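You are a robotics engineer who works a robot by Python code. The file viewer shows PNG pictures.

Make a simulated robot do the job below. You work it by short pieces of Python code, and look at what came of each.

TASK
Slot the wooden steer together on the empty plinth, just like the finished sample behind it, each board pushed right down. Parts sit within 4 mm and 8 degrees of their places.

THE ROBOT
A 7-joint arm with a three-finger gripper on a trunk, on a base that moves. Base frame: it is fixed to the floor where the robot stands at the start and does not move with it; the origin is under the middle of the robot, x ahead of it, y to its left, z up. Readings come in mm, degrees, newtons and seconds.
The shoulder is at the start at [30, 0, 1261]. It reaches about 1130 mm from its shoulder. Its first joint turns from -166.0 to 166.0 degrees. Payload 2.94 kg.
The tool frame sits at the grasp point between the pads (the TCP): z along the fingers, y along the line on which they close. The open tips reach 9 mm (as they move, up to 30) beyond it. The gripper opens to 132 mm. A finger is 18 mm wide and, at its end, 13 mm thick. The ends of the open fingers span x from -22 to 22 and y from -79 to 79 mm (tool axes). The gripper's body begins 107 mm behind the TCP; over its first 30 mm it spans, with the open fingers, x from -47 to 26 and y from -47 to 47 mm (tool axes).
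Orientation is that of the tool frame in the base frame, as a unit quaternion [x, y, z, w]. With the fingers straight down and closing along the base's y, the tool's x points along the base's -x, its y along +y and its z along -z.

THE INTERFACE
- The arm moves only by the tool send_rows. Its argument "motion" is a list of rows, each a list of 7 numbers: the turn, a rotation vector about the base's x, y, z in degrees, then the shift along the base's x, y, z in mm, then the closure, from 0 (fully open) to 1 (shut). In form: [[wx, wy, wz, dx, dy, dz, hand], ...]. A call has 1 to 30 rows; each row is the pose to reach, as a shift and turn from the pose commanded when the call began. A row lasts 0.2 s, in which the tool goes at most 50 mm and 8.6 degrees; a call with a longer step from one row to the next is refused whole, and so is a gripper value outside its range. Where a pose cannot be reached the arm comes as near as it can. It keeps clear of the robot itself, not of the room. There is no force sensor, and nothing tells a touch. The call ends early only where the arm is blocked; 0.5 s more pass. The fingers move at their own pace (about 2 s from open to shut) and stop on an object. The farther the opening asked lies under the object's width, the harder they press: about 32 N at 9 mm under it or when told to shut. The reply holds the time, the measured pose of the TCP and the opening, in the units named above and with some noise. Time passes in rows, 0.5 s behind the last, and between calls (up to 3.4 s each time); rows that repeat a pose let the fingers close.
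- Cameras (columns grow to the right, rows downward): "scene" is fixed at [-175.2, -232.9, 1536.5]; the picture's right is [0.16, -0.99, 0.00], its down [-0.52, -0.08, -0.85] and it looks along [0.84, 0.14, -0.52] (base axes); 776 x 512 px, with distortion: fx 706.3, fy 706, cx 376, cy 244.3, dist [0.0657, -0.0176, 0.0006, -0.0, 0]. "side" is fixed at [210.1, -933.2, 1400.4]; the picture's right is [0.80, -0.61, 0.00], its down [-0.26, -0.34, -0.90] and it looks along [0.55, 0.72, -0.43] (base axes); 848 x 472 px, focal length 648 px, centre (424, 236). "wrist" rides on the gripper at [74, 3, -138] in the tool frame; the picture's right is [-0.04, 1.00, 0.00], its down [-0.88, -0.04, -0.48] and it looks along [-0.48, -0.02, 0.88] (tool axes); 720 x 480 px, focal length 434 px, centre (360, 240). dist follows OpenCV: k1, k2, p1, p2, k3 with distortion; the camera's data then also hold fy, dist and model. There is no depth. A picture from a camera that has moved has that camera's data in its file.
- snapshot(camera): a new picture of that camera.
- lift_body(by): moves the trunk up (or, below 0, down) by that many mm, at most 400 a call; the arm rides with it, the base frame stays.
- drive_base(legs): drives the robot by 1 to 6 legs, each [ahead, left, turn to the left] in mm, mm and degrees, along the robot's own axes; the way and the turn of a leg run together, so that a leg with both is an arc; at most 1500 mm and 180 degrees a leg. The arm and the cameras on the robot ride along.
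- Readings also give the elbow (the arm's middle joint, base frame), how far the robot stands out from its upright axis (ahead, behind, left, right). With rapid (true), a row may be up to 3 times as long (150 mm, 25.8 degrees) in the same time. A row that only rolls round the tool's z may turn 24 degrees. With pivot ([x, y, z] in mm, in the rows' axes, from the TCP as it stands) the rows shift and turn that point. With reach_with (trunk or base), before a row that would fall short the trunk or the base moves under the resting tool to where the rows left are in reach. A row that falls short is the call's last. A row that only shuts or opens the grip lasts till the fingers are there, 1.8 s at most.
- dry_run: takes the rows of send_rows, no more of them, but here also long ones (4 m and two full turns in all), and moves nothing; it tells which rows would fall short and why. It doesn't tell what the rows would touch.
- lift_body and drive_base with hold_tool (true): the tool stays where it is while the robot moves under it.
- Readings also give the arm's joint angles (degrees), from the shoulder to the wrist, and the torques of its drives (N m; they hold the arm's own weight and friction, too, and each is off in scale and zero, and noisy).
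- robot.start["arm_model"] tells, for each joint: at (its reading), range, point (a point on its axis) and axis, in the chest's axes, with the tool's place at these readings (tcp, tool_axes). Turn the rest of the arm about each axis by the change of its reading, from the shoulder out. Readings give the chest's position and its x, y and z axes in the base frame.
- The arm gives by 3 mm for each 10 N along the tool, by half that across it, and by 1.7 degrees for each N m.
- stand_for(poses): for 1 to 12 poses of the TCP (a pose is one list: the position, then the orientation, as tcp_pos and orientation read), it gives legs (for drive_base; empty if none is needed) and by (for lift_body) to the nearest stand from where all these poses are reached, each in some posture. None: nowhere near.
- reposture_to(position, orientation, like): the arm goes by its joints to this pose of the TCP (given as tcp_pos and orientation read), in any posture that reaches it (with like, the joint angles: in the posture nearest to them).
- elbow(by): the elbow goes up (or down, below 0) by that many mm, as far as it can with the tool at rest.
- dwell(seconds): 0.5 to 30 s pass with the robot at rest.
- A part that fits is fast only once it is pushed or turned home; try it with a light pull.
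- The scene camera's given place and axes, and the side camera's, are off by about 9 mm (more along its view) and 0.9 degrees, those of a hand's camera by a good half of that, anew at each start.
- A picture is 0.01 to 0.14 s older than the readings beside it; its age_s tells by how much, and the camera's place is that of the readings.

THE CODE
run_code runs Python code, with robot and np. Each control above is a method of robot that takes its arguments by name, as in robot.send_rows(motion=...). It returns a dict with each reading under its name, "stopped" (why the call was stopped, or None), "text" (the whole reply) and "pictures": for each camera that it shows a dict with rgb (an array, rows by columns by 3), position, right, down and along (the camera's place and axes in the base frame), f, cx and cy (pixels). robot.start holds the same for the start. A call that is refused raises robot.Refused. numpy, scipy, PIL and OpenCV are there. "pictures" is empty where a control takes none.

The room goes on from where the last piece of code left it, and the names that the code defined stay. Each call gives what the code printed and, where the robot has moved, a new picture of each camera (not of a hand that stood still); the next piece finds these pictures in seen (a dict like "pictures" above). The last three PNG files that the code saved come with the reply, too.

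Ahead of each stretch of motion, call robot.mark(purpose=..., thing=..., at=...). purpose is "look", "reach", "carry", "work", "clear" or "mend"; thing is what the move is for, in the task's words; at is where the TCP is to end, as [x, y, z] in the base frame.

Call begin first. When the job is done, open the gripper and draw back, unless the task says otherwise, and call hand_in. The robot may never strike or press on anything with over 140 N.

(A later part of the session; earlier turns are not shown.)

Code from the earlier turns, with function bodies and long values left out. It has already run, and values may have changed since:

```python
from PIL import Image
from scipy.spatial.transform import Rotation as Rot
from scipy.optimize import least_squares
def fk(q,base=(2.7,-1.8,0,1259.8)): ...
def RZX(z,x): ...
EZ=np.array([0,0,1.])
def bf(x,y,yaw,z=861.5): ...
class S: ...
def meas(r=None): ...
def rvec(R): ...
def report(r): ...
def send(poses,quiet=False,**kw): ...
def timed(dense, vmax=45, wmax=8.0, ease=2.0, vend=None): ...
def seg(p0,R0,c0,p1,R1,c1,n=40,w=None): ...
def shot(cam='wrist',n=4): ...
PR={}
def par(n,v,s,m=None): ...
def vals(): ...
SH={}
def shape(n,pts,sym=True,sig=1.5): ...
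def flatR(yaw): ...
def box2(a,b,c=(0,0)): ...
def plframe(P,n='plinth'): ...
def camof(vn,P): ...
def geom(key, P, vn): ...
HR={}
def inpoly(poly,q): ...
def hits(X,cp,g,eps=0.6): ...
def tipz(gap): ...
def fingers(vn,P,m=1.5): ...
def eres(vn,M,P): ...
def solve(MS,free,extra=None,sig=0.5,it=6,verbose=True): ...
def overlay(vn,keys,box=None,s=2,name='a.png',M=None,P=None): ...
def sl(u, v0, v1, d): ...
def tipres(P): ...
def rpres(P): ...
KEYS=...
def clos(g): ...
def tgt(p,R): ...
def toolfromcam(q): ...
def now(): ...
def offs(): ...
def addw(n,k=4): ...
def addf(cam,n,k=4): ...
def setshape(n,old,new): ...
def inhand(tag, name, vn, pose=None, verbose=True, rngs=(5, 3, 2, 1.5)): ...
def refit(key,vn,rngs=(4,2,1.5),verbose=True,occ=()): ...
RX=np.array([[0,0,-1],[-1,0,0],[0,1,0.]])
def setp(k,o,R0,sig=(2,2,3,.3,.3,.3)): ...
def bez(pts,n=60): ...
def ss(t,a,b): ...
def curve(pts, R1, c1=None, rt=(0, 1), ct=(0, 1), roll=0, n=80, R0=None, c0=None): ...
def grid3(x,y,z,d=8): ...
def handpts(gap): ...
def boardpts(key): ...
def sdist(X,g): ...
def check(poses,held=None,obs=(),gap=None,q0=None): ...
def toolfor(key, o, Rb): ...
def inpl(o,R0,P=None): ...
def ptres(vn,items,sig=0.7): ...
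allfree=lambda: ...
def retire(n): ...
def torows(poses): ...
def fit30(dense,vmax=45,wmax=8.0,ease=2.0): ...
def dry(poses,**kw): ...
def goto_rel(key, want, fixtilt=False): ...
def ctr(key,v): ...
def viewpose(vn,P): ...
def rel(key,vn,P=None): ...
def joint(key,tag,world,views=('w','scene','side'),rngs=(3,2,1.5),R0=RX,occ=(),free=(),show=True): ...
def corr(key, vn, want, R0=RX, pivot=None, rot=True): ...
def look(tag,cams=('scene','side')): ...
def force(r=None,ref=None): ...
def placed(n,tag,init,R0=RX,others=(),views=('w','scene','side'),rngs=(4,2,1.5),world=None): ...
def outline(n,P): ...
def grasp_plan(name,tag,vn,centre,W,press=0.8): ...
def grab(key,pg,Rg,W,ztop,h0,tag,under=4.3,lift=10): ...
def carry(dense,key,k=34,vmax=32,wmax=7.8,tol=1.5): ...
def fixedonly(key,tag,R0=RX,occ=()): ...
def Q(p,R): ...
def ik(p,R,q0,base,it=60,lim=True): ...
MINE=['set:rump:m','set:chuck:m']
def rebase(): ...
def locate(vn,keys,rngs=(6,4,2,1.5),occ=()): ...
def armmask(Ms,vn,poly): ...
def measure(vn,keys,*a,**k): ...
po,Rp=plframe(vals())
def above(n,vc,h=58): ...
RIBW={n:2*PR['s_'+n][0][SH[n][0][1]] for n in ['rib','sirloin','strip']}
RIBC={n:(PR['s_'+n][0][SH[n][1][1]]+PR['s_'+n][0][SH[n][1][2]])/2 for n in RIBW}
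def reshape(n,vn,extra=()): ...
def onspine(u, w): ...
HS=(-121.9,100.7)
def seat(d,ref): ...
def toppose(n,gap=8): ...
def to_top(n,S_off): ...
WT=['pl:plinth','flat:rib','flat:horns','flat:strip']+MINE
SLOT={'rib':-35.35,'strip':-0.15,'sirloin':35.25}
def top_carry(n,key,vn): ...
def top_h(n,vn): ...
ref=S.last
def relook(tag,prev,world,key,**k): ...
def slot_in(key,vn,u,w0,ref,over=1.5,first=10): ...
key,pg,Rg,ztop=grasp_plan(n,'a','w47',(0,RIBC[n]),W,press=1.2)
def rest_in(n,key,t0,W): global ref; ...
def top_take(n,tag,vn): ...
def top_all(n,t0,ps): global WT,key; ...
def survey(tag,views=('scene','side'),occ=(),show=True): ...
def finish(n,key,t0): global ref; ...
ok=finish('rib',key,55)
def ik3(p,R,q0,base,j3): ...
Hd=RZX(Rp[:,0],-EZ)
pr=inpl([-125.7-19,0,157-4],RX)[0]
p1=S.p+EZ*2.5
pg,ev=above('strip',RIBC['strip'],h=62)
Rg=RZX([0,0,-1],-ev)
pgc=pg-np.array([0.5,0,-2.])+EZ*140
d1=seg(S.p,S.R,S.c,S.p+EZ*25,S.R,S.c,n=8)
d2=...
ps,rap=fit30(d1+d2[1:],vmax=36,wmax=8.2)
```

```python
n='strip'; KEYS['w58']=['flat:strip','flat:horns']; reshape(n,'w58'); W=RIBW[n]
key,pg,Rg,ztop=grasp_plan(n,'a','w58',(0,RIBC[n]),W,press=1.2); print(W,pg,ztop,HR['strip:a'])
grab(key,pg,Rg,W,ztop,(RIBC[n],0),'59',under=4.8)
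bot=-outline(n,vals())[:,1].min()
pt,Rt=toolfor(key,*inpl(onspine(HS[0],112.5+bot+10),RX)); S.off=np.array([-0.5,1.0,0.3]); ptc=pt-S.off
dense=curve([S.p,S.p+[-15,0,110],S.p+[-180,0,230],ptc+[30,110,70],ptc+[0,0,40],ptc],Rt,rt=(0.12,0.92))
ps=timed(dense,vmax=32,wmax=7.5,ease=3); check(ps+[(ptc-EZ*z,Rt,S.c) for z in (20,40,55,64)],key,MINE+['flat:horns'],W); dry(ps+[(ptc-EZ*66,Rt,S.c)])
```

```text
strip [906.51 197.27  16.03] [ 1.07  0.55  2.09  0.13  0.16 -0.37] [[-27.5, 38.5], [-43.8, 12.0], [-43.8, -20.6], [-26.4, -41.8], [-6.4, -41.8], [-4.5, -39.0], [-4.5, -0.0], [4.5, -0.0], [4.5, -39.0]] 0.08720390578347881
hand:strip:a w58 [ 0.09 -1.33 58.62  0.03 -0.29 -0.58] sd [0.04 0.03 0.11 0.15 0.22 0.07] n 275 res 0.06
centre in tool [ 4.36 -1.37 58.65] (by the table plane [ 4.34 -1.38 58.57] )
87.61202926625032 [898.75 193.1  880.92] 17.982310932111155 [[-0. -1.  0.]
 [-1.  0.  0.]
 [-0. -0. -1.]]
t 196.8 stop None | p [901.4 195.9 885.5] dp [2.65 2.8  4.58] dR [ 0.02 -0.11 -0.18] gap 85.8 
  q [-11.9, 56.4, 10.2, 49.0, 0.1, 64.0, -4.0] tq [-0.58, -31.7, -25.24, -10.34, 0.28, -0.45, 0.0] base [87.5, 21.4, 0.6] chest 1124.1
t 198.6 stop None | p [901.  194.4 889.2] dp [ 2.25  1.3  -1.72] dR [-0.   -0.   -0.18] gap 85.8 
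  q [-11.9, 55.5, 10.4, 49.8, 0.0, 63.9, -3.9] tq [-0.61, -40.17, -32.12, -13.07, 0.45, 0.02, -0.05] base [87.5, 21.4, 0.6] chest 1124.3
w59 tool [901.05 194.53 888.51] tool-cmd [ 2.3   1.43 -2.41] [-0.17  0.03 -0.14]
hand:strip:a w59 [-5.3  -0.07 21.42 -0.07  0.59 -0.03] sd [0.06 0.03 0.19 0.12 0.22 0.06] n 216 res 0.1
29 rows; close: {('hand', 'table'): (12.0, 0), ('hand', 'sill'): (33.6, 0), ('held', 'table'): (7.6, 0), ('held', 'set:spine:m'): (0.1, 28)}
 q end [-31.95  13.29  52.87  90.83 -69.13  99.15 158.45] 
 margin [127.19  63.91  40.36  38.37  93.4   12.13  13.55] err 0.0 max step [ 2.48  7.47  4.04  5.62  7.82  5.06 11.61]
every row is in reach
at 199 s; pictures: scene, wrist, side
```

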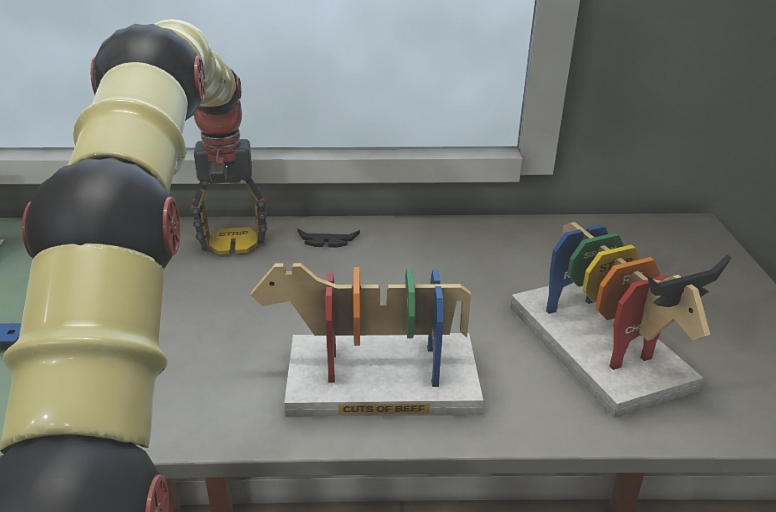

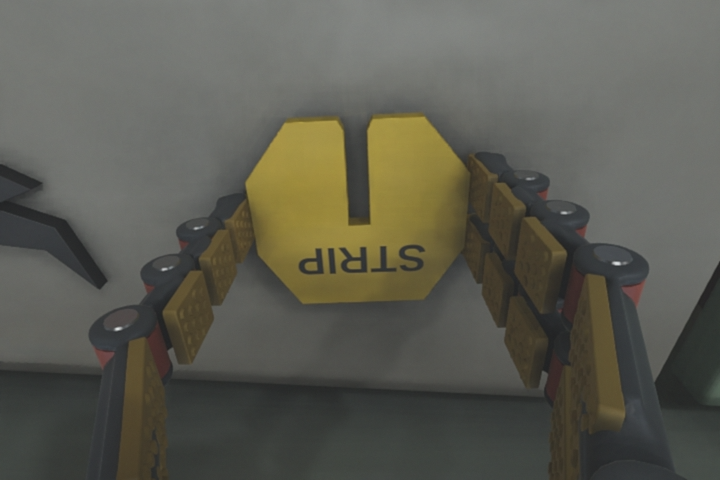

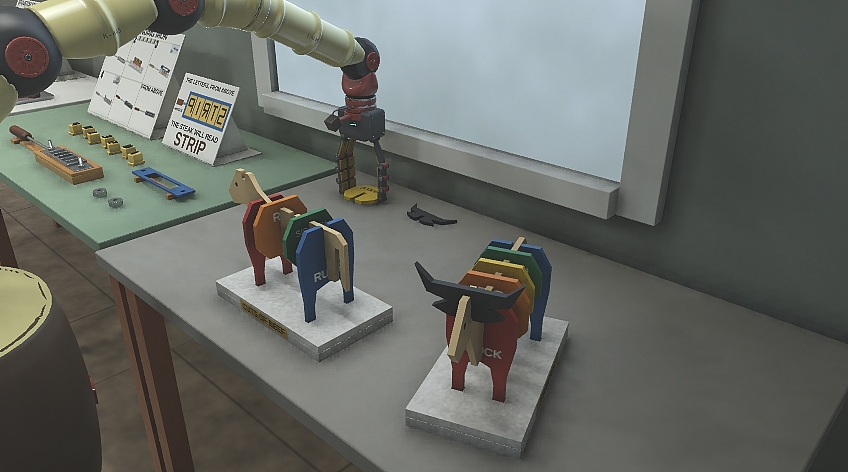

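```python
PR['s_strip'][0]*=86.2/W; RIBW['strip']=W=86.2; refit(key,'w59',(3,2,1.5)); print(np.round(outline(n,vals()),1)[:7].tolist())
bot=-outline(n,vals())[:,1].min()
pt,Rt=toolfor(key,*inpl(onspine(HS[0],112.5+bot+11),RX)); S.off=np.array([-0.5,1.0,0.0]); ptc=pt-S.off
dense=curve([S.p,S.p+[-15,0,110],S.p+[-180,0,230],ptc+[30,110,70],ptc+[0,0,40],ptc],Rt,rt=(0.12,0.92))
robot.mark(purpose='carry',thing='strip board',at=[float(x) for x in pt-EZ*64])
if carry(dense,key,wmax=7.5):
    look('60'); PR['n_w60'][0][:]=PR['n_w60'][1][:]=0
    WORLD=MINE[:]
    overlay('w60',[key]+WORLD,None,2,'a.png');
```

```text
hand:strip:a w59 [-4.05 -0.03 18.82 -0.07  0.67 -0.03] sd [0.06 0.03 0.19 0.11 0.22 0.06] n 214 res 0.1
[[-27.0, 37.9], [-43.1, 11.9], [-43.1, -20.3], [-26.0, -41.1], [-6.3, -41.1], [-4.4, -38.4], [-4.4, -0.0]]
every row is in reach
t 204.0 stop None | p [ 562.9   13.9 1100.6] dp [ 2.78  2.43 -0.79] dR [0.14 0.04 0.3 ] gap 85.8 
  q [-32.1, 7.7, 46.6, 97.2, -70.4, 101.0, 153.6] tq [-0.56, -21.35, -24.11, -7.24, -0.51, 1.61, 0.0] base [87.5, 21.4, 0.6] chest 1123.5
w60 tool [ 563.7    13.13 1100.76] tool-cmd [ 3.58  1.67 -0.63] [0.02 0.03 0.27]
at 204 s; pictures: scene, wrist, side, a.png
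```

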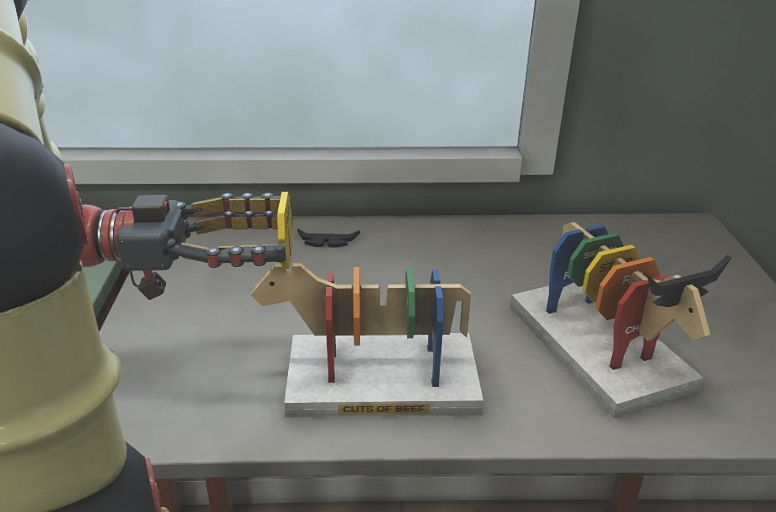

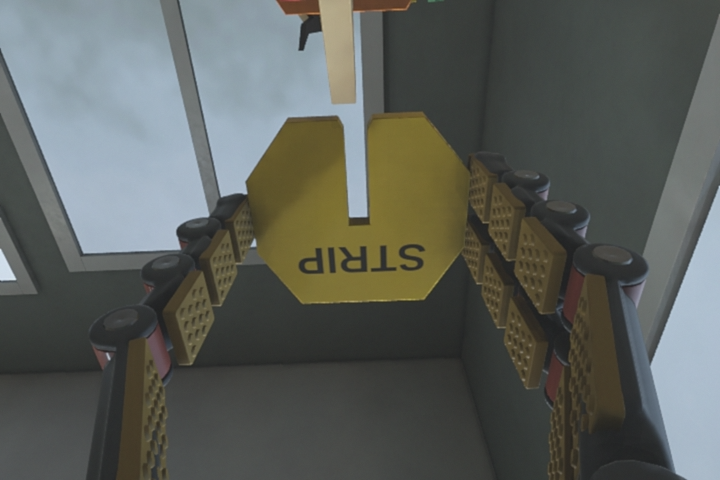

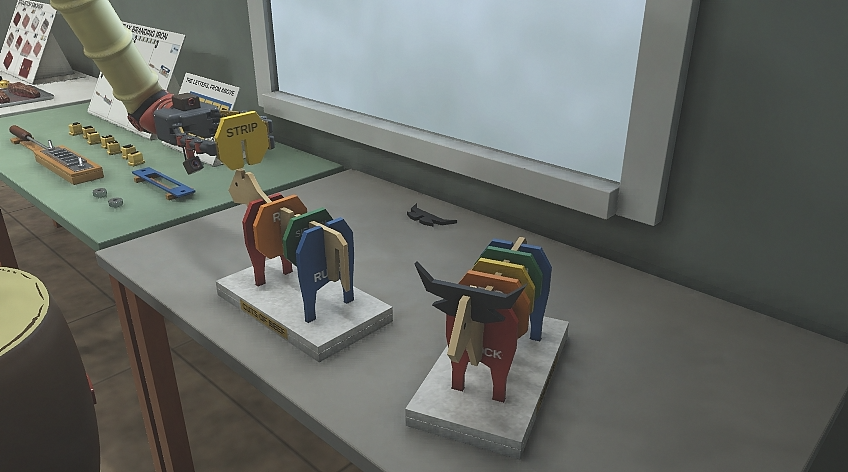

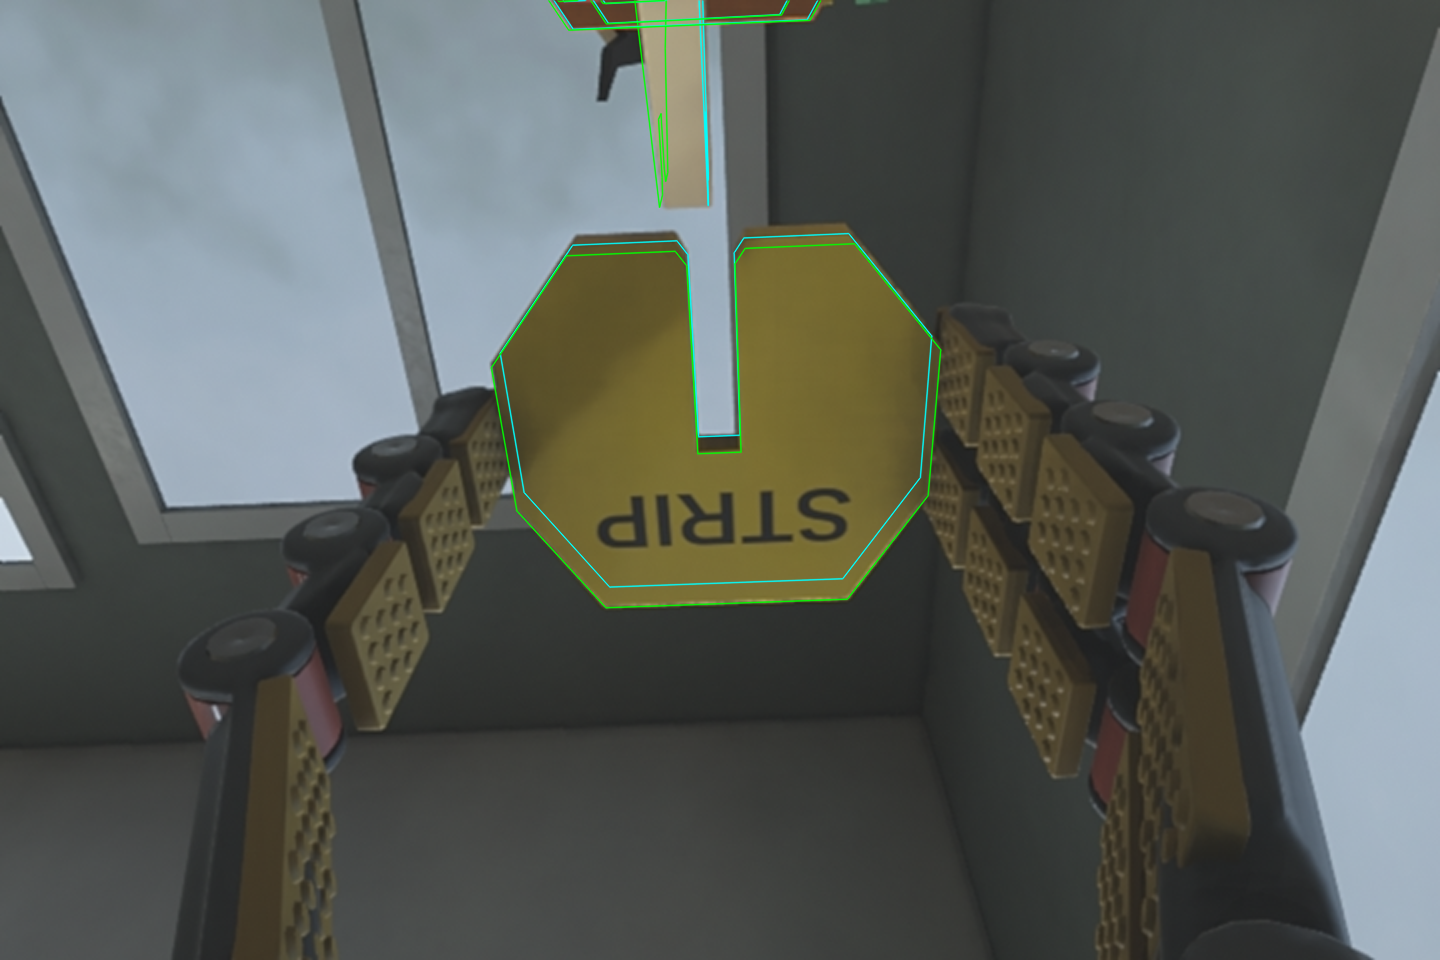

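```python
iu,iv,_=SH['strip']; v_=PR['s_strip'][0]; v_[iv[3]]=-43.2; v_[iv[5]]=-39.2; PR['s_strip'][1][:]=v_; PR['s_strip'][2][:]=np.where(PR['s_strip'][2]<0.01,1e-3,0.8); PR['s_strip'][2][iu[1]]=0.02
survey('60',occ=[key])
Ms=joint(key,'60',WORLD,rngs=(3,2,1.5,1.5),free=['s_strip']); a=fixedonly(key,'60',occ=MINE); print('want',onspine(*HS)); print(np.round(outline(n,vals()),1)[:7].tolist())
a=overlay('w60',[key]+WORLD,(230,0,490,320),2,None,Ms['w60']); b=overlay('side60',[key,'set:spine:m'],(200,100,290,228),5,None)
Image.fromarray(np.hstack([a,b])).save('a.png')
```

```text
set:rump:m [ 66.55   0.05 -11.76  -0.11  -0.08  -0.07]
set:chuck:m [-73.94  -0.17 -12.16  -0.28  -0.12  -0.16]
set:spine:m [-0.06 -2.85 56.31  0.42 -0.03 -0.18]
set:sirloin:m [ 30.88   0.53 106.98   0.06   0.27  -0.2 ]
set:rib:m [-39.35   0.79 106.95   0.15  -0.07   0.36]
('w', 'scene', 'side') o [-126.81    3.29  219.52] rot [ 0.47 -0.47  0.29] h [-3.47 -0.07 18.36 -0.33  0.63  0.01] n [-1.03  0.26 -0.29 -0.36 -0.52 -0.24] {'w60': (445, 0.13), 'scene60': (65, 0.22), 'side60': (26, 0.22)}
fixed cams only [-126.73    2.99  219.76    0.31   -0.66    0.16] [0.1  0.25 0.25 0.28 0.18 0.2 ]
want [-125.93    0.73  156.98]
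[[-27.3, 38.2], [-43.1, 11.9], [-43.1, -20.4], [-25.2, -42.4], [-6.9, -42.4], [-3.3, -38.1], [-3.3, -0.0]]
at 204 s; pictures: a.png
```

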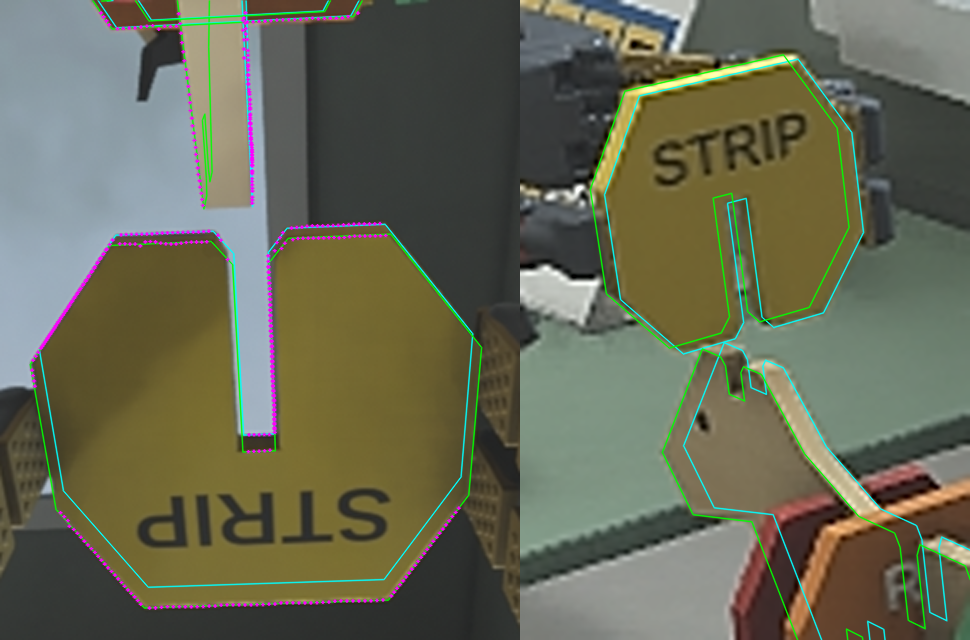

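```python
v_=PR['s_strip'][0]; v_[iu[5]]=4.3; v_[iu[4]]=6.4; v_[iv[5]]=-38.5
Ms=joint(key,'60',WORLD,rngs=(2,1.5))
WORLD=MINE+['set:horns:s','set:spine:s']
ok=rest_in('strip',key,60,W); print(ok)
```

```text
('w', 'scene', 'side') o [-126.73    3.24  219.59] rot [ 0.4  -0.66  0.45] h [-3.54 -0.16 18.55 -0.49  0.45 -0.03] n [-1.02  0.37 -0.3  -0.37 -0.5  -0.24] {'w60': (446, 0.15), 'scene60': (65, 0.21), 'side60': (26, 0.11)}
[ -2.44  -1.24 -47.81]
t 206.1 stop None | p [ 560.4   12.9 1053.4] dp [ 2.72  2.67 -0.19] dR [-0.15  0.08  0.14] gap 85.8 
  q [-32.0, 12.1, 49.3, 94.9, -69.6, 99.3, 158.1] tq [-1.01, -22.52, -23.64, -6.46, -0.56, 1.67, 0.09] base [87.5, 21.4, 0.6] chest 1123.5
F [ 0.27 -0.16 -0.29]
w61 tool [ 562.29   10.64 1054.41] tool-cmd [4.61 0.42 0.82] [0.04 0.04 0.09]
('w', 'scene', 'side') o [-125.      0.79  171.15] rot [ 0.62 -0.32  0.13] h [-3.31  0.1  18.4   0.08  0.22  0.08] n [-2.04  0.57 -1.96  0.19 -0.52  0.2 ] {'w61': (522, 0.17), 'scene61': (49, 0.1), 'side61': (22, 0.61)}
to go [ -0.93  -0.06 -14.17]
t 207.7 stop None | p [ 560.1   13.3 1038.6] dp [ 2.64  2.17 -0.51] dR [-0.02 -0.03  0.14] gap 85.8 
  q [-32.3, 13.6, 50.2, 94.1, -69.2, 98.9, 159.5] tq [-0.64, -21.41, -22.85, -6.25, -0.25, 1.43, 0.01] base [87.5, 21.4, 0.6] chest 1123.5
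F [0.87 0.52 1.04]
w62 tool [ 557.93   12.75 1038.64] tool-cmd [ 0.47  1.62 -0.47] [-0.03  0.09  0.16]
('w', 'scene', 'side') o [-126.28   -2.65  157.21] rot [-0.2  -0.61  0.33] h [-3.37  0.01 18.53 -0.2   0.17  0.02] n [-1.23 -0.75 -0.28 -0.12  0.14  0.04] {'w62': (263, 0.1), 'scene62': (47, 0.12), 'side62': (16, 0.86)}
t 208.5 stop None | p [ 559.    13.2 1037. ] dp [ 1.54  2.07 -2.11] dR [-0.15  0.08  0.14] gap 99.5 
  q [-32.2, 13.7, 50.2, 94.0, -69.2, 98.9, 159.5] tq [-0.94, -22.75, -23.21, -6.06, -0.38, 1.64, 0.04] base [87.5, 21.4, 0.6] chest 1123.5
w63 tool [ 559.33   12.86 1038.24] tool-cmd [ 1.87  1.73 -0.88] [-0.06  0.06  0.05]
strip [-126.27    0.75  157.27    0.18    0.22    0.03] sd [0.09 0.05 0.13 0.08 0.1  0.13] {'w63': (491, 0.24), 'scene63': (59, 0.1), 'side63': (25, 0.28)}
True
at 209 s; pictures: scene, wrist, side
```

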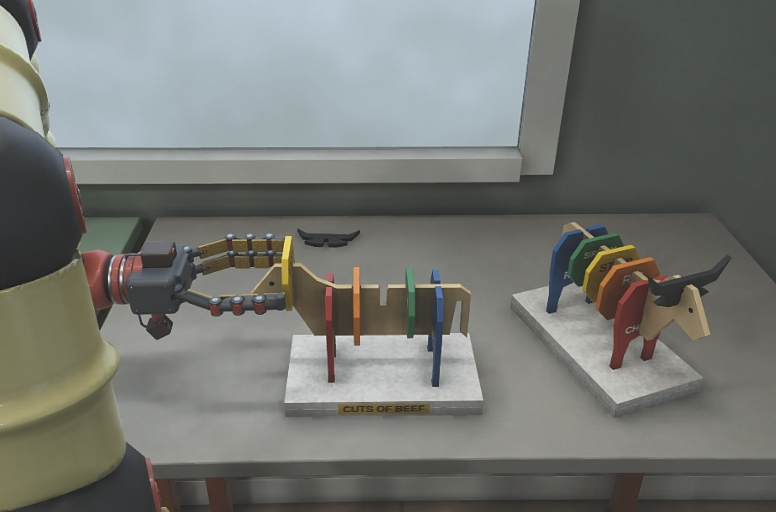

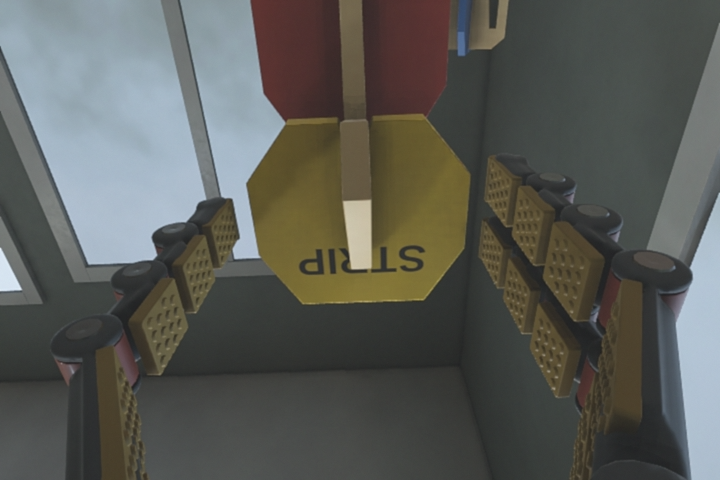

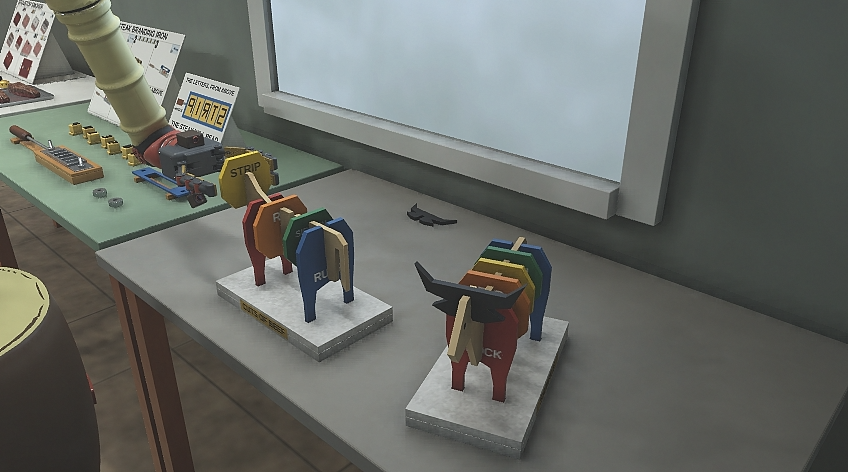

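```python
RT=RZX([0,0,-1],Rp[:,1])
ps=to_top('strip',np.array([2.3,1.5,0.0])); qs=check(ps,None,MINE+['set:strip:m'])
if dry(ps) and qs[:,6].max()<170: print(top_all('strip',64,ps))
```

```text
21 rows; close: {('hand', 'set:spine:m'): (22.5, 20), ('hand', 'set:strip:m'): (4.2, 0)}
 q end [  5.13 -22.31  50.3   87.06   0.04  65.12 165.54] 
 margin [128.37  61.    44.7   54.04  95.41  12.96   3.6 ] err 0.0 max step [3.73 2.99 1.19 2.1  5.25 3.98 2.06]
every row is in reach
t 213.6 stop None | p [ 563.2   -9.1 1104.8] dp [ 1.61  2.05 -0.93] dR [-0.46 -0.04  0.07] gap 26.7 
  q [4.5, -18.3, 41.9, 93.4, -0.3, 62.9, 166.0] tq [-0.4, -13.95, -24.94, -13.44, 0.29, -0.11, -0.08] base [87.5, 21.4, 0.6] chest 1124.1
w64 tool [ 563.9    -8.57 1105.09] tool-cmd [ 2.32  2.59 -0.64] [-0.24  0.04  0.2 ]
w64 [-0.67 -1.99  2.02  0.15 -0.12 -0.12] 951 0.31
err [-0.78  0.8  -5.38]
t 215.1 stop None | p [ 563.9   -8.3 1099.4] dp [ 1.66  1.94 -0.95] dR [ 0.13 -0.22  0.18] gap 8.1 
  q [4.5, -18.1, 42.3, 93.5, 0.1, 62.1, 165.7] tq [-0.37, -13.61, -25.41, -12.88, 0.43, -0.03, -0.08] base [87.5, 21.4, 0.6] chest 1124.1
w65 tool [ 563.97   -7.64 1100.52] tool-cmd [1.72 2.6  0.17] [ 0.26 -0.11  0.17]
w65 [ 0.27 -1.71  1.01 -0.02 -0.06 -0.06] 851 0.34
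in hand [-0.49 -3.93 59.51  0.   -0.03  0.  ]
15 rows; close: {('hand', 'set:spine:m'): (22.9, 0), ('held', 'set:spine:m'): (-2.2, 0), ('held', 'set:sirloin:m'): (26.5, 14), ('held', 'set:rib:m'): (22.0, 11)}
 q end [ 18.94 -15.48  47.42  79.57  -0.    68.66 151.75] 
 margin [145.06  61.93  47.54  55.86 163.95  42.25   6.34] err 0.0 max step [1.83 1.15 1.03 1.74 0.01 2.21 1.83]
every row is in reach
t 218.6 stop None | p [ 585.5 -128.6 1128.7] dp [ 2.8   2.31 -0.61] dR [-0.23 -0.02  0.18] gap 8.1 
  q [18.4, -11.6, 38.4, 86.6, -0.1, 66.3, 152.0] tq [-0.75, -16.77, -26.81, -13.91, 0.28, -0.08, -0.02] base [87.5, 21.4, 0.6] chest 1124.6
w66 tool [ 586.43 -127.96 1129.42] tool-cmd [3.73 2.95 0.12] [ 0.   -0.06  0.1 ]
('w', 'scene', 'side') o [ -2.55   1.58 186.13] rot [ 0.   -0.7   0.26] h [-0.03 -3.65 59.33 -0.58 -0.14 -0.06] n [-0.51 -2.88  0.81 -0.08 -0.1   0.1 ] {'w66': (1120, 0.27), 'scene66': (68, 0.3), 'side66': (45, 0.17)}
fixed cams only [ -2.36   1.58 186.18  -0.06  -0.79   0.06] [0.11 0.18 0.24 0.27 0.22 0.2 ]
want [ -4.15   0.71 106.64]
True
at 219 s; pictures: scene, wrist, side
```

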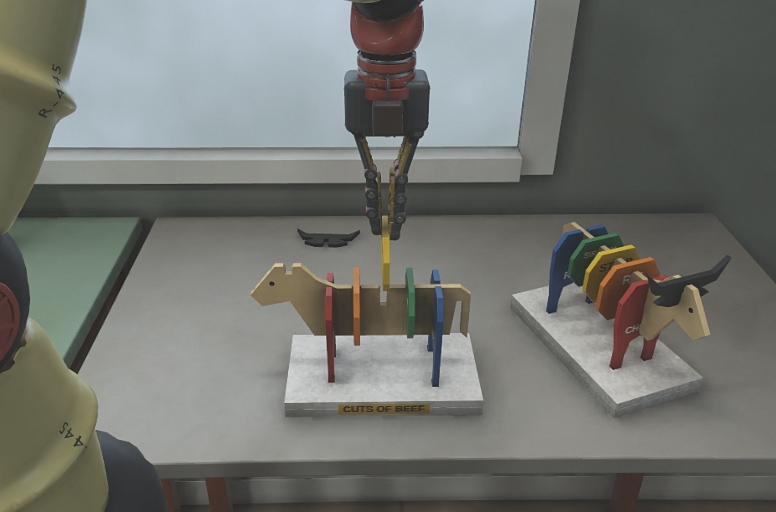

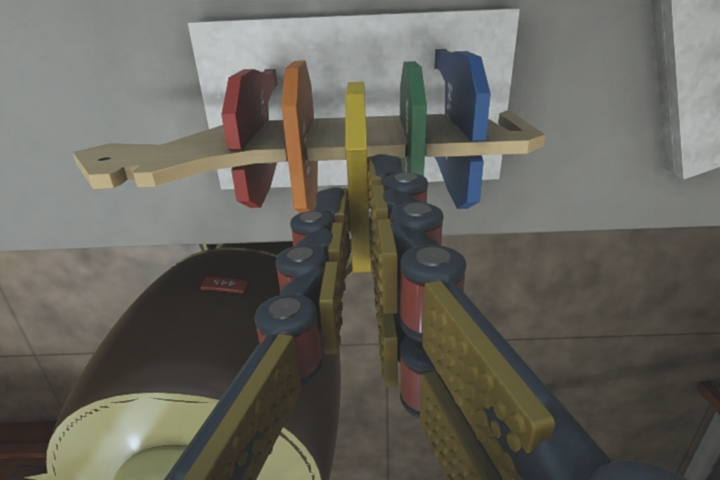

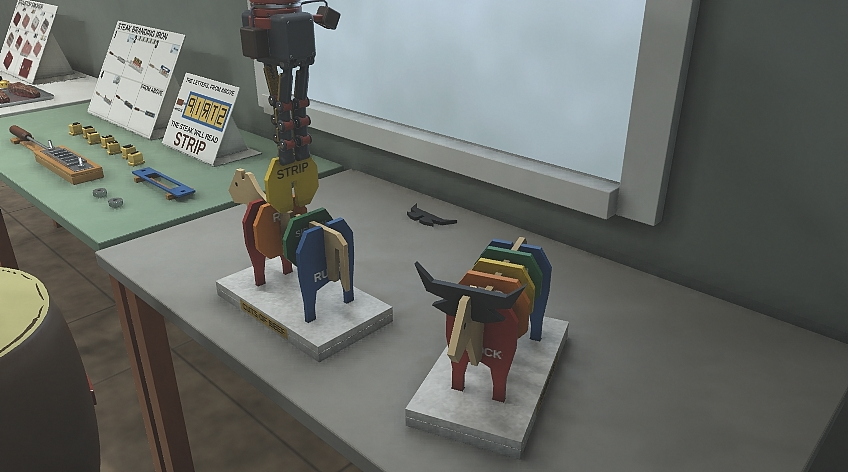

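```python
ok=finish('strip',key,66); print(ok)
```

```text
set:rump:m [ 66.56  -0.04 -11.79  -0.13  -0.04  -0.11]
set:chuck:m [-74.06  -0.07 -12.28  -0.19  -0.1   -0.34]
set:spine:m [-0.14 -2.92 56.34  0.4  -0.02 -0.18]
set:sirloin:m [ 30.85   0.59 106.95   0.1    0.23  -0.29]
set:rib:m [-39.33   0.85 107.06   0.49  -0.11   0.32]
[ -1.68  -1.14 -48.77]
t 221.5 stop None | p [ 584.7 -127.7 1079.5] dp [ 3.42  1.75 -1.04] dR [-0.23 -0.02  0.18] gap 8.1 
  q [18.2, -10.9, 41.3, 88.9, -0.2, 60.3, 152.2] tq [-1.06, -18.27, -27.07, -12.94, 0.32, -0.08, -0.02] base [87.5, 21.4, 0.6] chest 1124.6
F [ 0.31 -0.38 -0.18]
w67 tool [ 583.96 -126.47 1080.06] tool-cmd [ 2.68  2.98 -0.48] [ 0.01 -0.03  0.12]
('w', 'scene', 'side') o [ -3.61   0.72 136.4 ] rot [ 0.39 -0.62  0.14] h [-0.13 -3.66 59.52 -0.61 -0.08  0.05] n [ 0.71 -3.64  0.62  0.06 -0.43  0.07] {'w67': (1182, 0.31), 'scene67': (53, 0.3), 'side67': (19, 0.09)}
to go [ -0.61  -0.06 -29.74]
t 223.0 stop None | p [ 584.2 -127.1 1069.4] dp [ 3.09  1.76 -1.14] dR [-0.23 -0.02  0.18] gap 8.1 
  q [18.2, -10.6, 42.0, 89.3, -0.1, 59.0, 152.2] tq [-0.66, -17.61, -26.9, -13.34, 0.34, -0.07, -0.05] base [87.5, 21.4, 0.6] chest 1124.6
F [-0.1   0.15  0.13]
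t 224.8 stop None | p [ 584.8 -126.3 1049.6] dp [3.69 2.56 0.8 ] dR [-0.34 -0.03  0.18] gap 8.1 
  q [18.1, -9.9, 43.1, 89.8, -0.2, 56.7, 152.4] tq [-1.42, -15.74, -23.88, -11.06, 0.46, -0.26, -0.02] base [87.5, 21.4, 0.6] chest 1123.9
F [-0.85 -0.4   5.89]
w68 tool [ 583.89 -126.22 1050.07] tool-cmd [2.77 2.63 1.27] [-0.15 -0.04  0.1 ]
('w', 'scene', 'side') o [ -4.28   0.82 106.21] rot [ 0.47 -0.35 -0.42] h [-0.26 -3.87 59.41 -0.44 -0.05  0.38] n [ 0.88 -3.51  0.3   0.33 -0.46 -0.14] {'w68': (1151, 0.31), 'scene68': (40, 0.13), 'side68': (15, 0.09)}
True
at 225 s; pictures: scene, wrist, side
```

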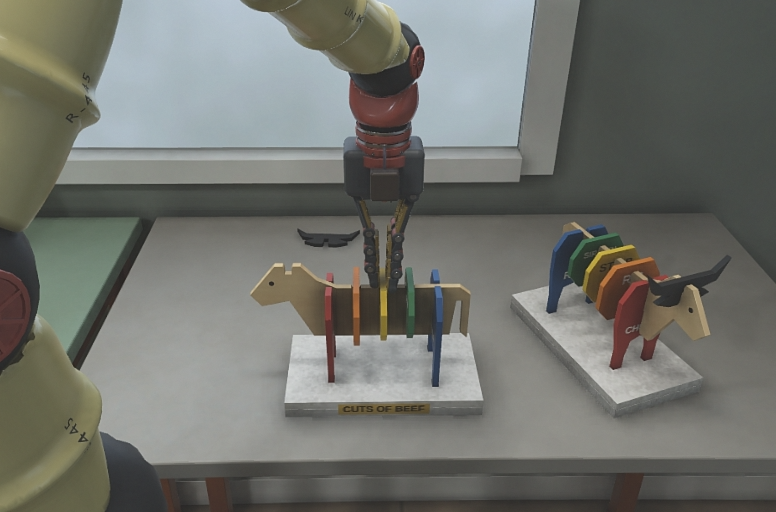

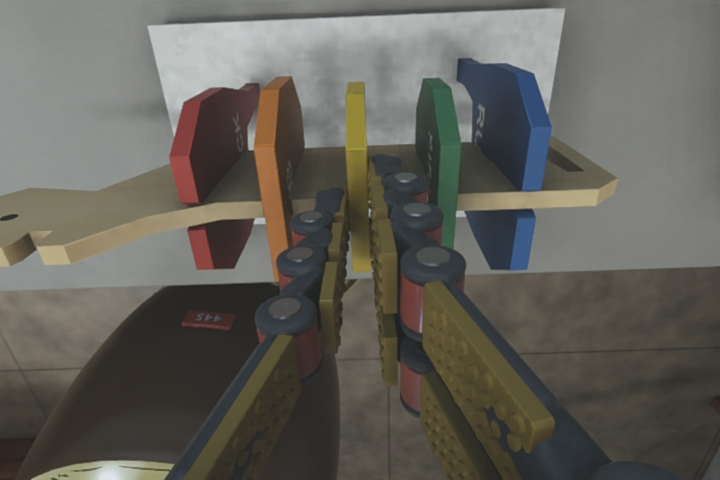

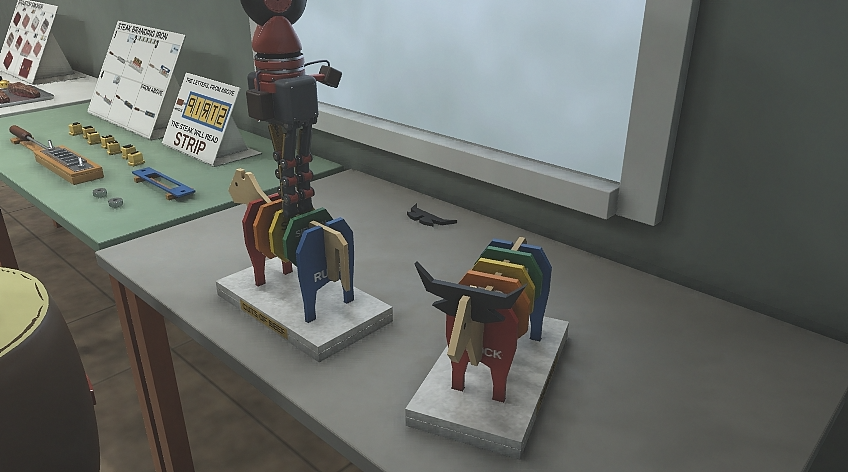

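```python
robot.mark(purpose='clear',thing='strip board',at=[float(x) for x in S.p+EZ*40])
p1=S.p+EZ*2.5
r=send([(p1,S.R,S.c),(p1,S.R,clos(17))])
setp('strip:m',onspine(SLOT['strip'],50.3),RX,(3,3,3,3,3,3)); MINE.append('set:strip:m')
print(np.round(outline('horns',vals()),1)[:9].tolist()); UH=18.5
o,eu,ev=bf(*PR['p_horns'][0]); pg=o+eu*UH; pg[2]=PR['zt'][0][0]+66; Rg=RZX([0,0,-1],-eu); print(Rg[:,1]); pgc=pg-np.array([3.5,1.5,-1.])
d1=seg(S.p,S.R,S.c,S.p+EZ*25,S.R,S.c,n=8)
d2=curve([d1[-1][0],d1[-1][0]+EZ*50,d1[-1][0]+[160,40,50],pgc+[-30,-10,130],pgc],Rg,clos(52),rt=(0.1,0.85),ct=(0.15,0.6),n=70)
ps,rap=fit30(d1+d2[1:],vmax=36,wmax=8.2); check(ps+[(pgc-EZ*z,Rg,ps[-1][2]) for z in (15,30)],None,MINE); print(rap)
if dry(ps):
    robot.mark(purpose='reach',thing='horns board',at=[float(pg[0]),float(pg[1]),890.])
    r=send(ps,rapid=rap)
    look('69'); Ms=survey('69')
    PR['n_w69'][0][:]=PR['n_w69'][1][:]=[1,-1,0.5,0,0,0]; KEYS['w69']=['flat:horns']; M=locate('w69',KEYS['w69'],rngs=(9,6,4,2,1.5),occ=MINE)
    overlay('w69',KEYS['w69'],(230,0,490,330),3,'a.png',M);
```

```text
t 225.7 stop None | p [ 585.6 -127.2 1047.9] dp [ 4.49  1.66 -3.4 ] dR [-0.24  0.09  0.18] gap 16.6 
  q [18.1, -9.9, 43.1, 89.8, -0.2, 56.8, 152.4] tq [-0.21, -18.37, -26.67, -12.34, 0.42, -0.12, -0.1] base [87.5, 21.4, 0.6] chest 1123.5
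[[-40.6, 18.3], [-59.3, 34.7], [-46.1, 6.5], [-22.4, 0.6], [-39.2, -9.9], [-20.6, -17.5], [-6.4, -17.5], [-4.5, -15.0], [-4.5, 0.0]]
[0.99 0.1  0.  ]
20 rows; close: {('hand', 'table'): (7.3, 19), ('hand', 'sill'): (26.2, 19), ('hand', 'set:spine:m'): (11.7, 0), ('hand', 'set:sirloin:m'): (11.3, 0), ('hand', 'set:rib:m'): (8.3, 0), ('hand', 'set:strip:m'): (3.5, 0)}
 q end [ 1.76 57.61 21.14 28.96  0.05 72.46 82.88] 
 margin [145.23  60.39  46.58  26.46 163.95  39.26  19.91] err 0.0 max step [1.82 6.22 2.71 5.23 0.01 3.52 6.85]
False
every row is in reach
t 230.3 stop None | p [940.7  10.5 922.8] dp [ 3.53  3.18 -2.98] dR [ 0.01 -0.16 -0.03] gap 51.2 
  q [1.4, 54.5, 18.7, 34.0, 0.0, 72.2, 83.0] tq [-0.66, -40.22, -33.42, -14.3, 0.44, -0.1, -0.09] base [87.5, 21.4, 0.6] chest 1124.3
w69 tool [940.05   9.35 923.37] tool-cmd [ 2.88  2.03 -2.41] [-0.05 -0.07  0.02]
set:rump:m [ 66.41   0.37 -11.67  -0.13  -0.04  -0.15]
set:chuck:m [-74.08  -0.04 -12.09  -0.26  -0.12  -0.32]
set:spine:m [-0.2  -2.64 56.31  0.34 -0.01 -0.03]
set:sirloin:m [ 31.26   0.82 106.62  -0.05  -0.16  -0.71]
set:rib:m [-39.37   0.99 106.9    0.12  -0.12   0.31]
set:strip:m [ -4.     0.93 106.12  -0.97  -0.4   -0.47]
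w69 [ 3.34 -0.44 -0.01 -0.22  0.06 -0.01] 209 0.25
at 230 s; pictures: scene, wrist, side, a.png
```

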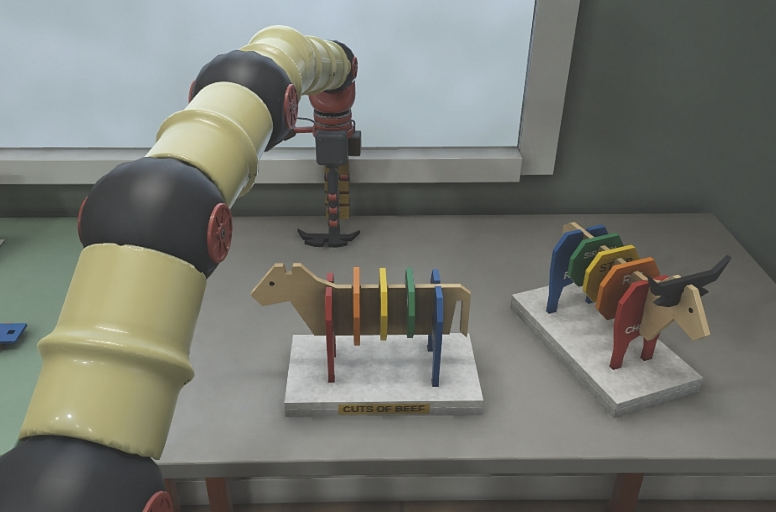

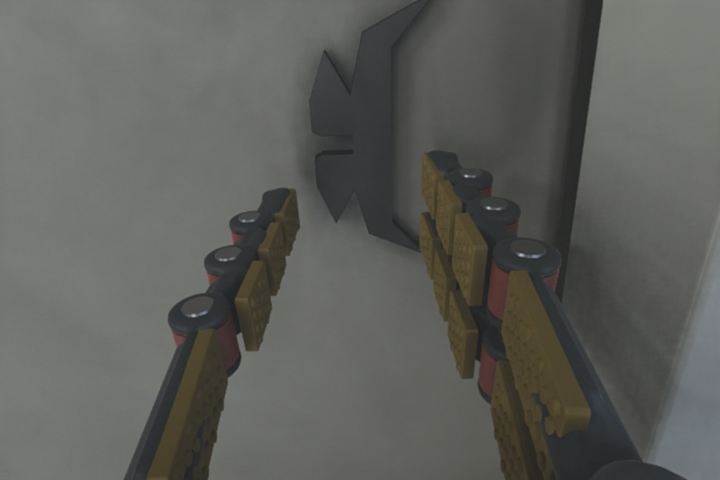

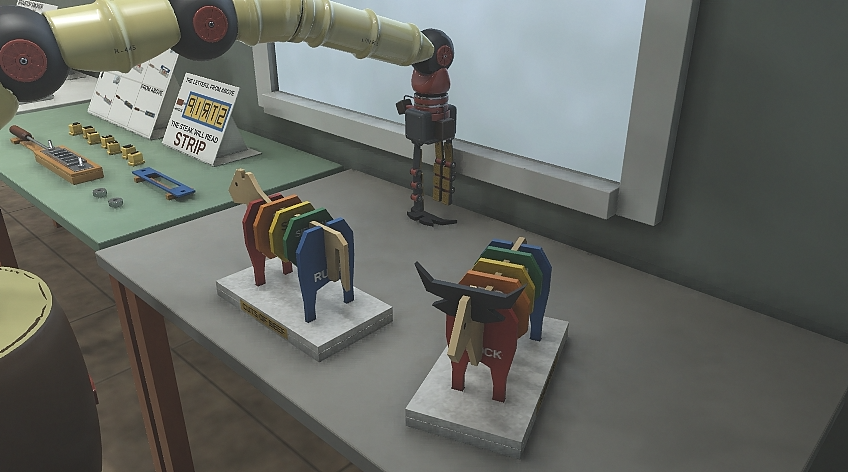

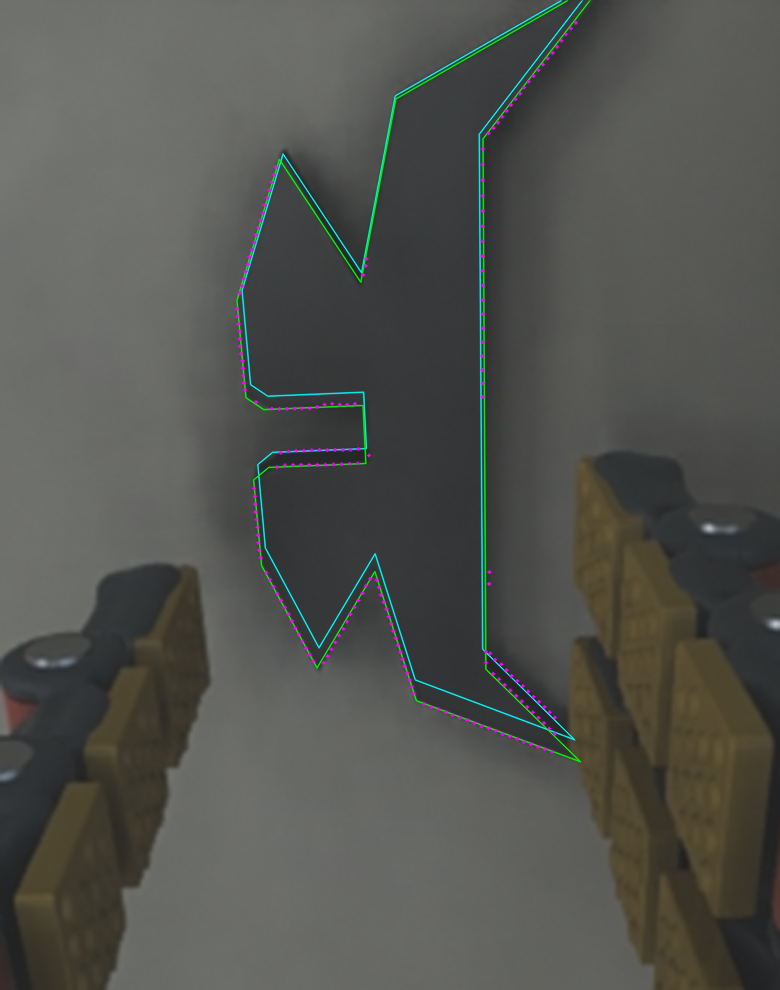

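```python
print(HR['horns:a'] if 'horns:a' in HR else None)
print([k for k in PR if 'horns' in k]); 
for k in PR:
    if 'horns' in k: print(k,PR[k][0])
overlay('w69',['flat:horns'],None,1.5,'a.png')
```

```text
None
['s_horns', 'p_horns', 'a_horns:s']
s_horns [  4.5    6.4   20.59  22.39  39.2   40.65  46.08  59.27 -17.52 -15.    -9.86   0.     0.58   6.53  18.32  34.68]
p_horns [938.75  27.22   5.94]
a_horns:s [-125.67   -0.04  157.05   -0.07    0.2    -0.12]
at 230 s; pictures: a.png
```

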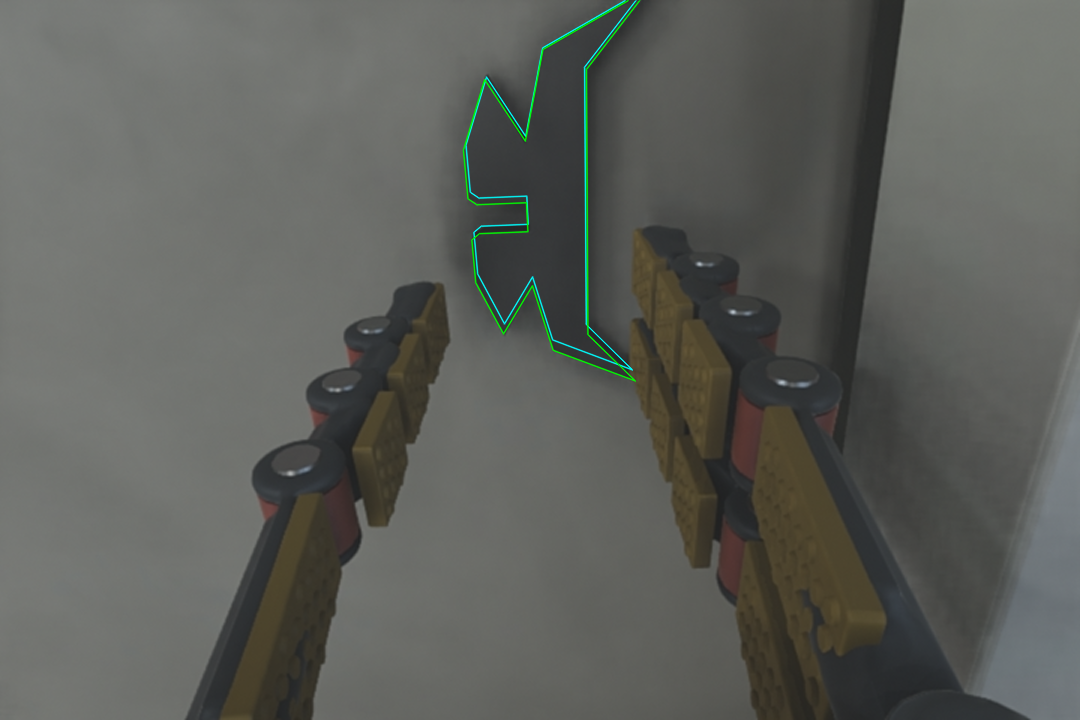

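```python
UH=18.3; W=35.85
key,pg,Rg,ztop=grasp_plan('horns','a','w69',(UH,0.4),W,press=1.0)
print(key,pg,Rg,ztop,HR['horns:a'],PR['h_horns:a'][0],PR['s_horns'][0])
print(pg-S.p, rvec(Rg@S.R.T))
g=geom('flat:horns',vals(),'w69'); print(g[0])
M=measure('w69',[key],rng=1.5); overlay('w69',[key],(280,0,460,280),3,'a.png',M)
```

```text
hand:horns:a w69 [18.88 -2.78 56.4  -1.78  1.29 -0.06] sd [0.08 0.03 0.27 0.43 0.23 0.04] n 228 res 0.22
centre in tool [ 0.58 -2.36 56.8 ] (by the table plane [ 0.67 -2.3  56.73] )
hand:horns:a [934.76   7.65 890.62] [[-0.1   0.99  0.  ]
 [ 0.99  0.1  -0.  ]
 [ 0.    0.   -1.  ]] 22.638426712825172 [[-1. -0. -0.]
 [-0.  1. -0.]
 [ 0. -0. -1.]] [18.88 -2.78 56.4  -1.78  1.29 -0.06] [  4.5    6.4   20.59  22.39  39.2   40.65  46.08  59.27 -17.52 -15.    -9.86   0.     0.58   6.53  18.32  34.68]
[ -2.41   0.34 -35.16] [-0.   -0.    0.06]
[[-40.65  18.32]
 [-59.27  34.68]
 [-46.08   6.53]
 [-22.39   0.58]
 [-39.2   -9.86]
 [-20.59 -17.52]
 [ -6.4  -17.52]
 [ -4.5  -15.  ]
 [ -4.5    0.  ]
 [  4.5    0.  ]
 [  4.5  -15.  ]
 [  6.4  -17.52]
 [ 20.59 -17.52]
 [ 39.2   -9.86]
 [ 22.39   0.58]
 [ 46.08   6.53]
 [ 59.27  34.68]
 [ 40.65  18.32]]
at 230 s; pictures: a.png
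```

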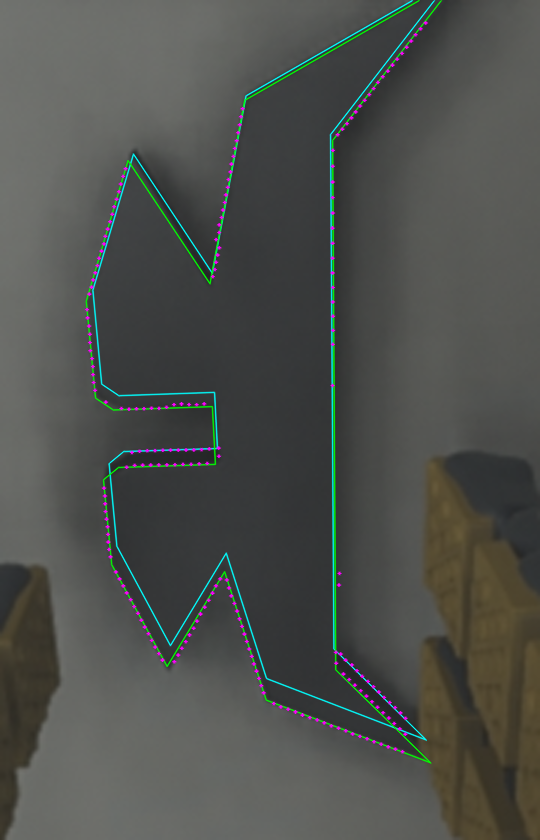

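```python
UH=18.0
pg=pg+S.R@[0.3,0,0]
h0=HR['horns:a']@[-UH,-0.4,0]
sv=PR['h_horns:a'][0].copy()
PR['h_horns:a'][0][:]=[h0[0],h0[1],ztop,0,0,0]
pt,Rt=toolfor(key,*inpl(onspine(HS[0],112.5+17.5+9),RX)); print(pt,Rt)
pf,Rf=toolfor(key,*inpl(onspine(*HS),RX)); print(pf)
PR['h_horns:a'][0][:]=sv
print(robot.stand_for(poses=[list(map(float,np.r_[pf,quat(Rf)]))]) if 'quat' in globals() else '')
robot.mark(purpose='reach',thing='horns board',at=[float(x) for x in pg])
print(grab(key,pg,Rg,W,ztop,h0,'70',under=4.5))
overlay('w70',[key],(250,60,520,400),2.5,'a.png')
```

```text
[ 541.48   13.32 1080.48] [[ 0.99  0.    0.17]
 [ 0.17  0.   -0.99]
 [ 0.    1.    0.  ]]
[ 541.71   13.35 1042.19]

t 232.3 stop None | p [937.   10.6 889.9] dp [ 2.27  2.65 -0.72] dR [-0.  0. -0.] gap 35.9 
  q [1.4, 55.8, 19.8, 34.4, 0.0, 69.6, 83.1] tq [-0.18, -36.84, -30.45, -12.61, 0.21, -0.29, -0.09] base [87.5, 21.4, 0.6] chest 1124.3
t 234.1 stop None | p [937.5   9.3 899.2] dp [ 2.77  1.35 -1.42] dR [-0.08 -0.09 -0.  ] gap 35.9 
  q [1.4, 55.0, 19.6, 34.7, 0.0, 70.1, 83.1] tq [-0.43, -39.99, -33.01, -13.44, 0.39, -0.08, -0.05] base [87.5, 21.4, 0.6] chest 1126.0
w70 tool [938.26   9.25 900.48] tool-cmd [ 3.53  1.3  -0.14] [-0.14 -0.1  -0.  ]
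hand:horns:a w70 [18.28 -0.56 22.58 -1.72  1.01 -0.07] sd [0.06 0.02 0.19 0.33 0.18 0.04] n 278 res 0.36
True
at 234 s; pictures: scene, wrist, side, a.png
```

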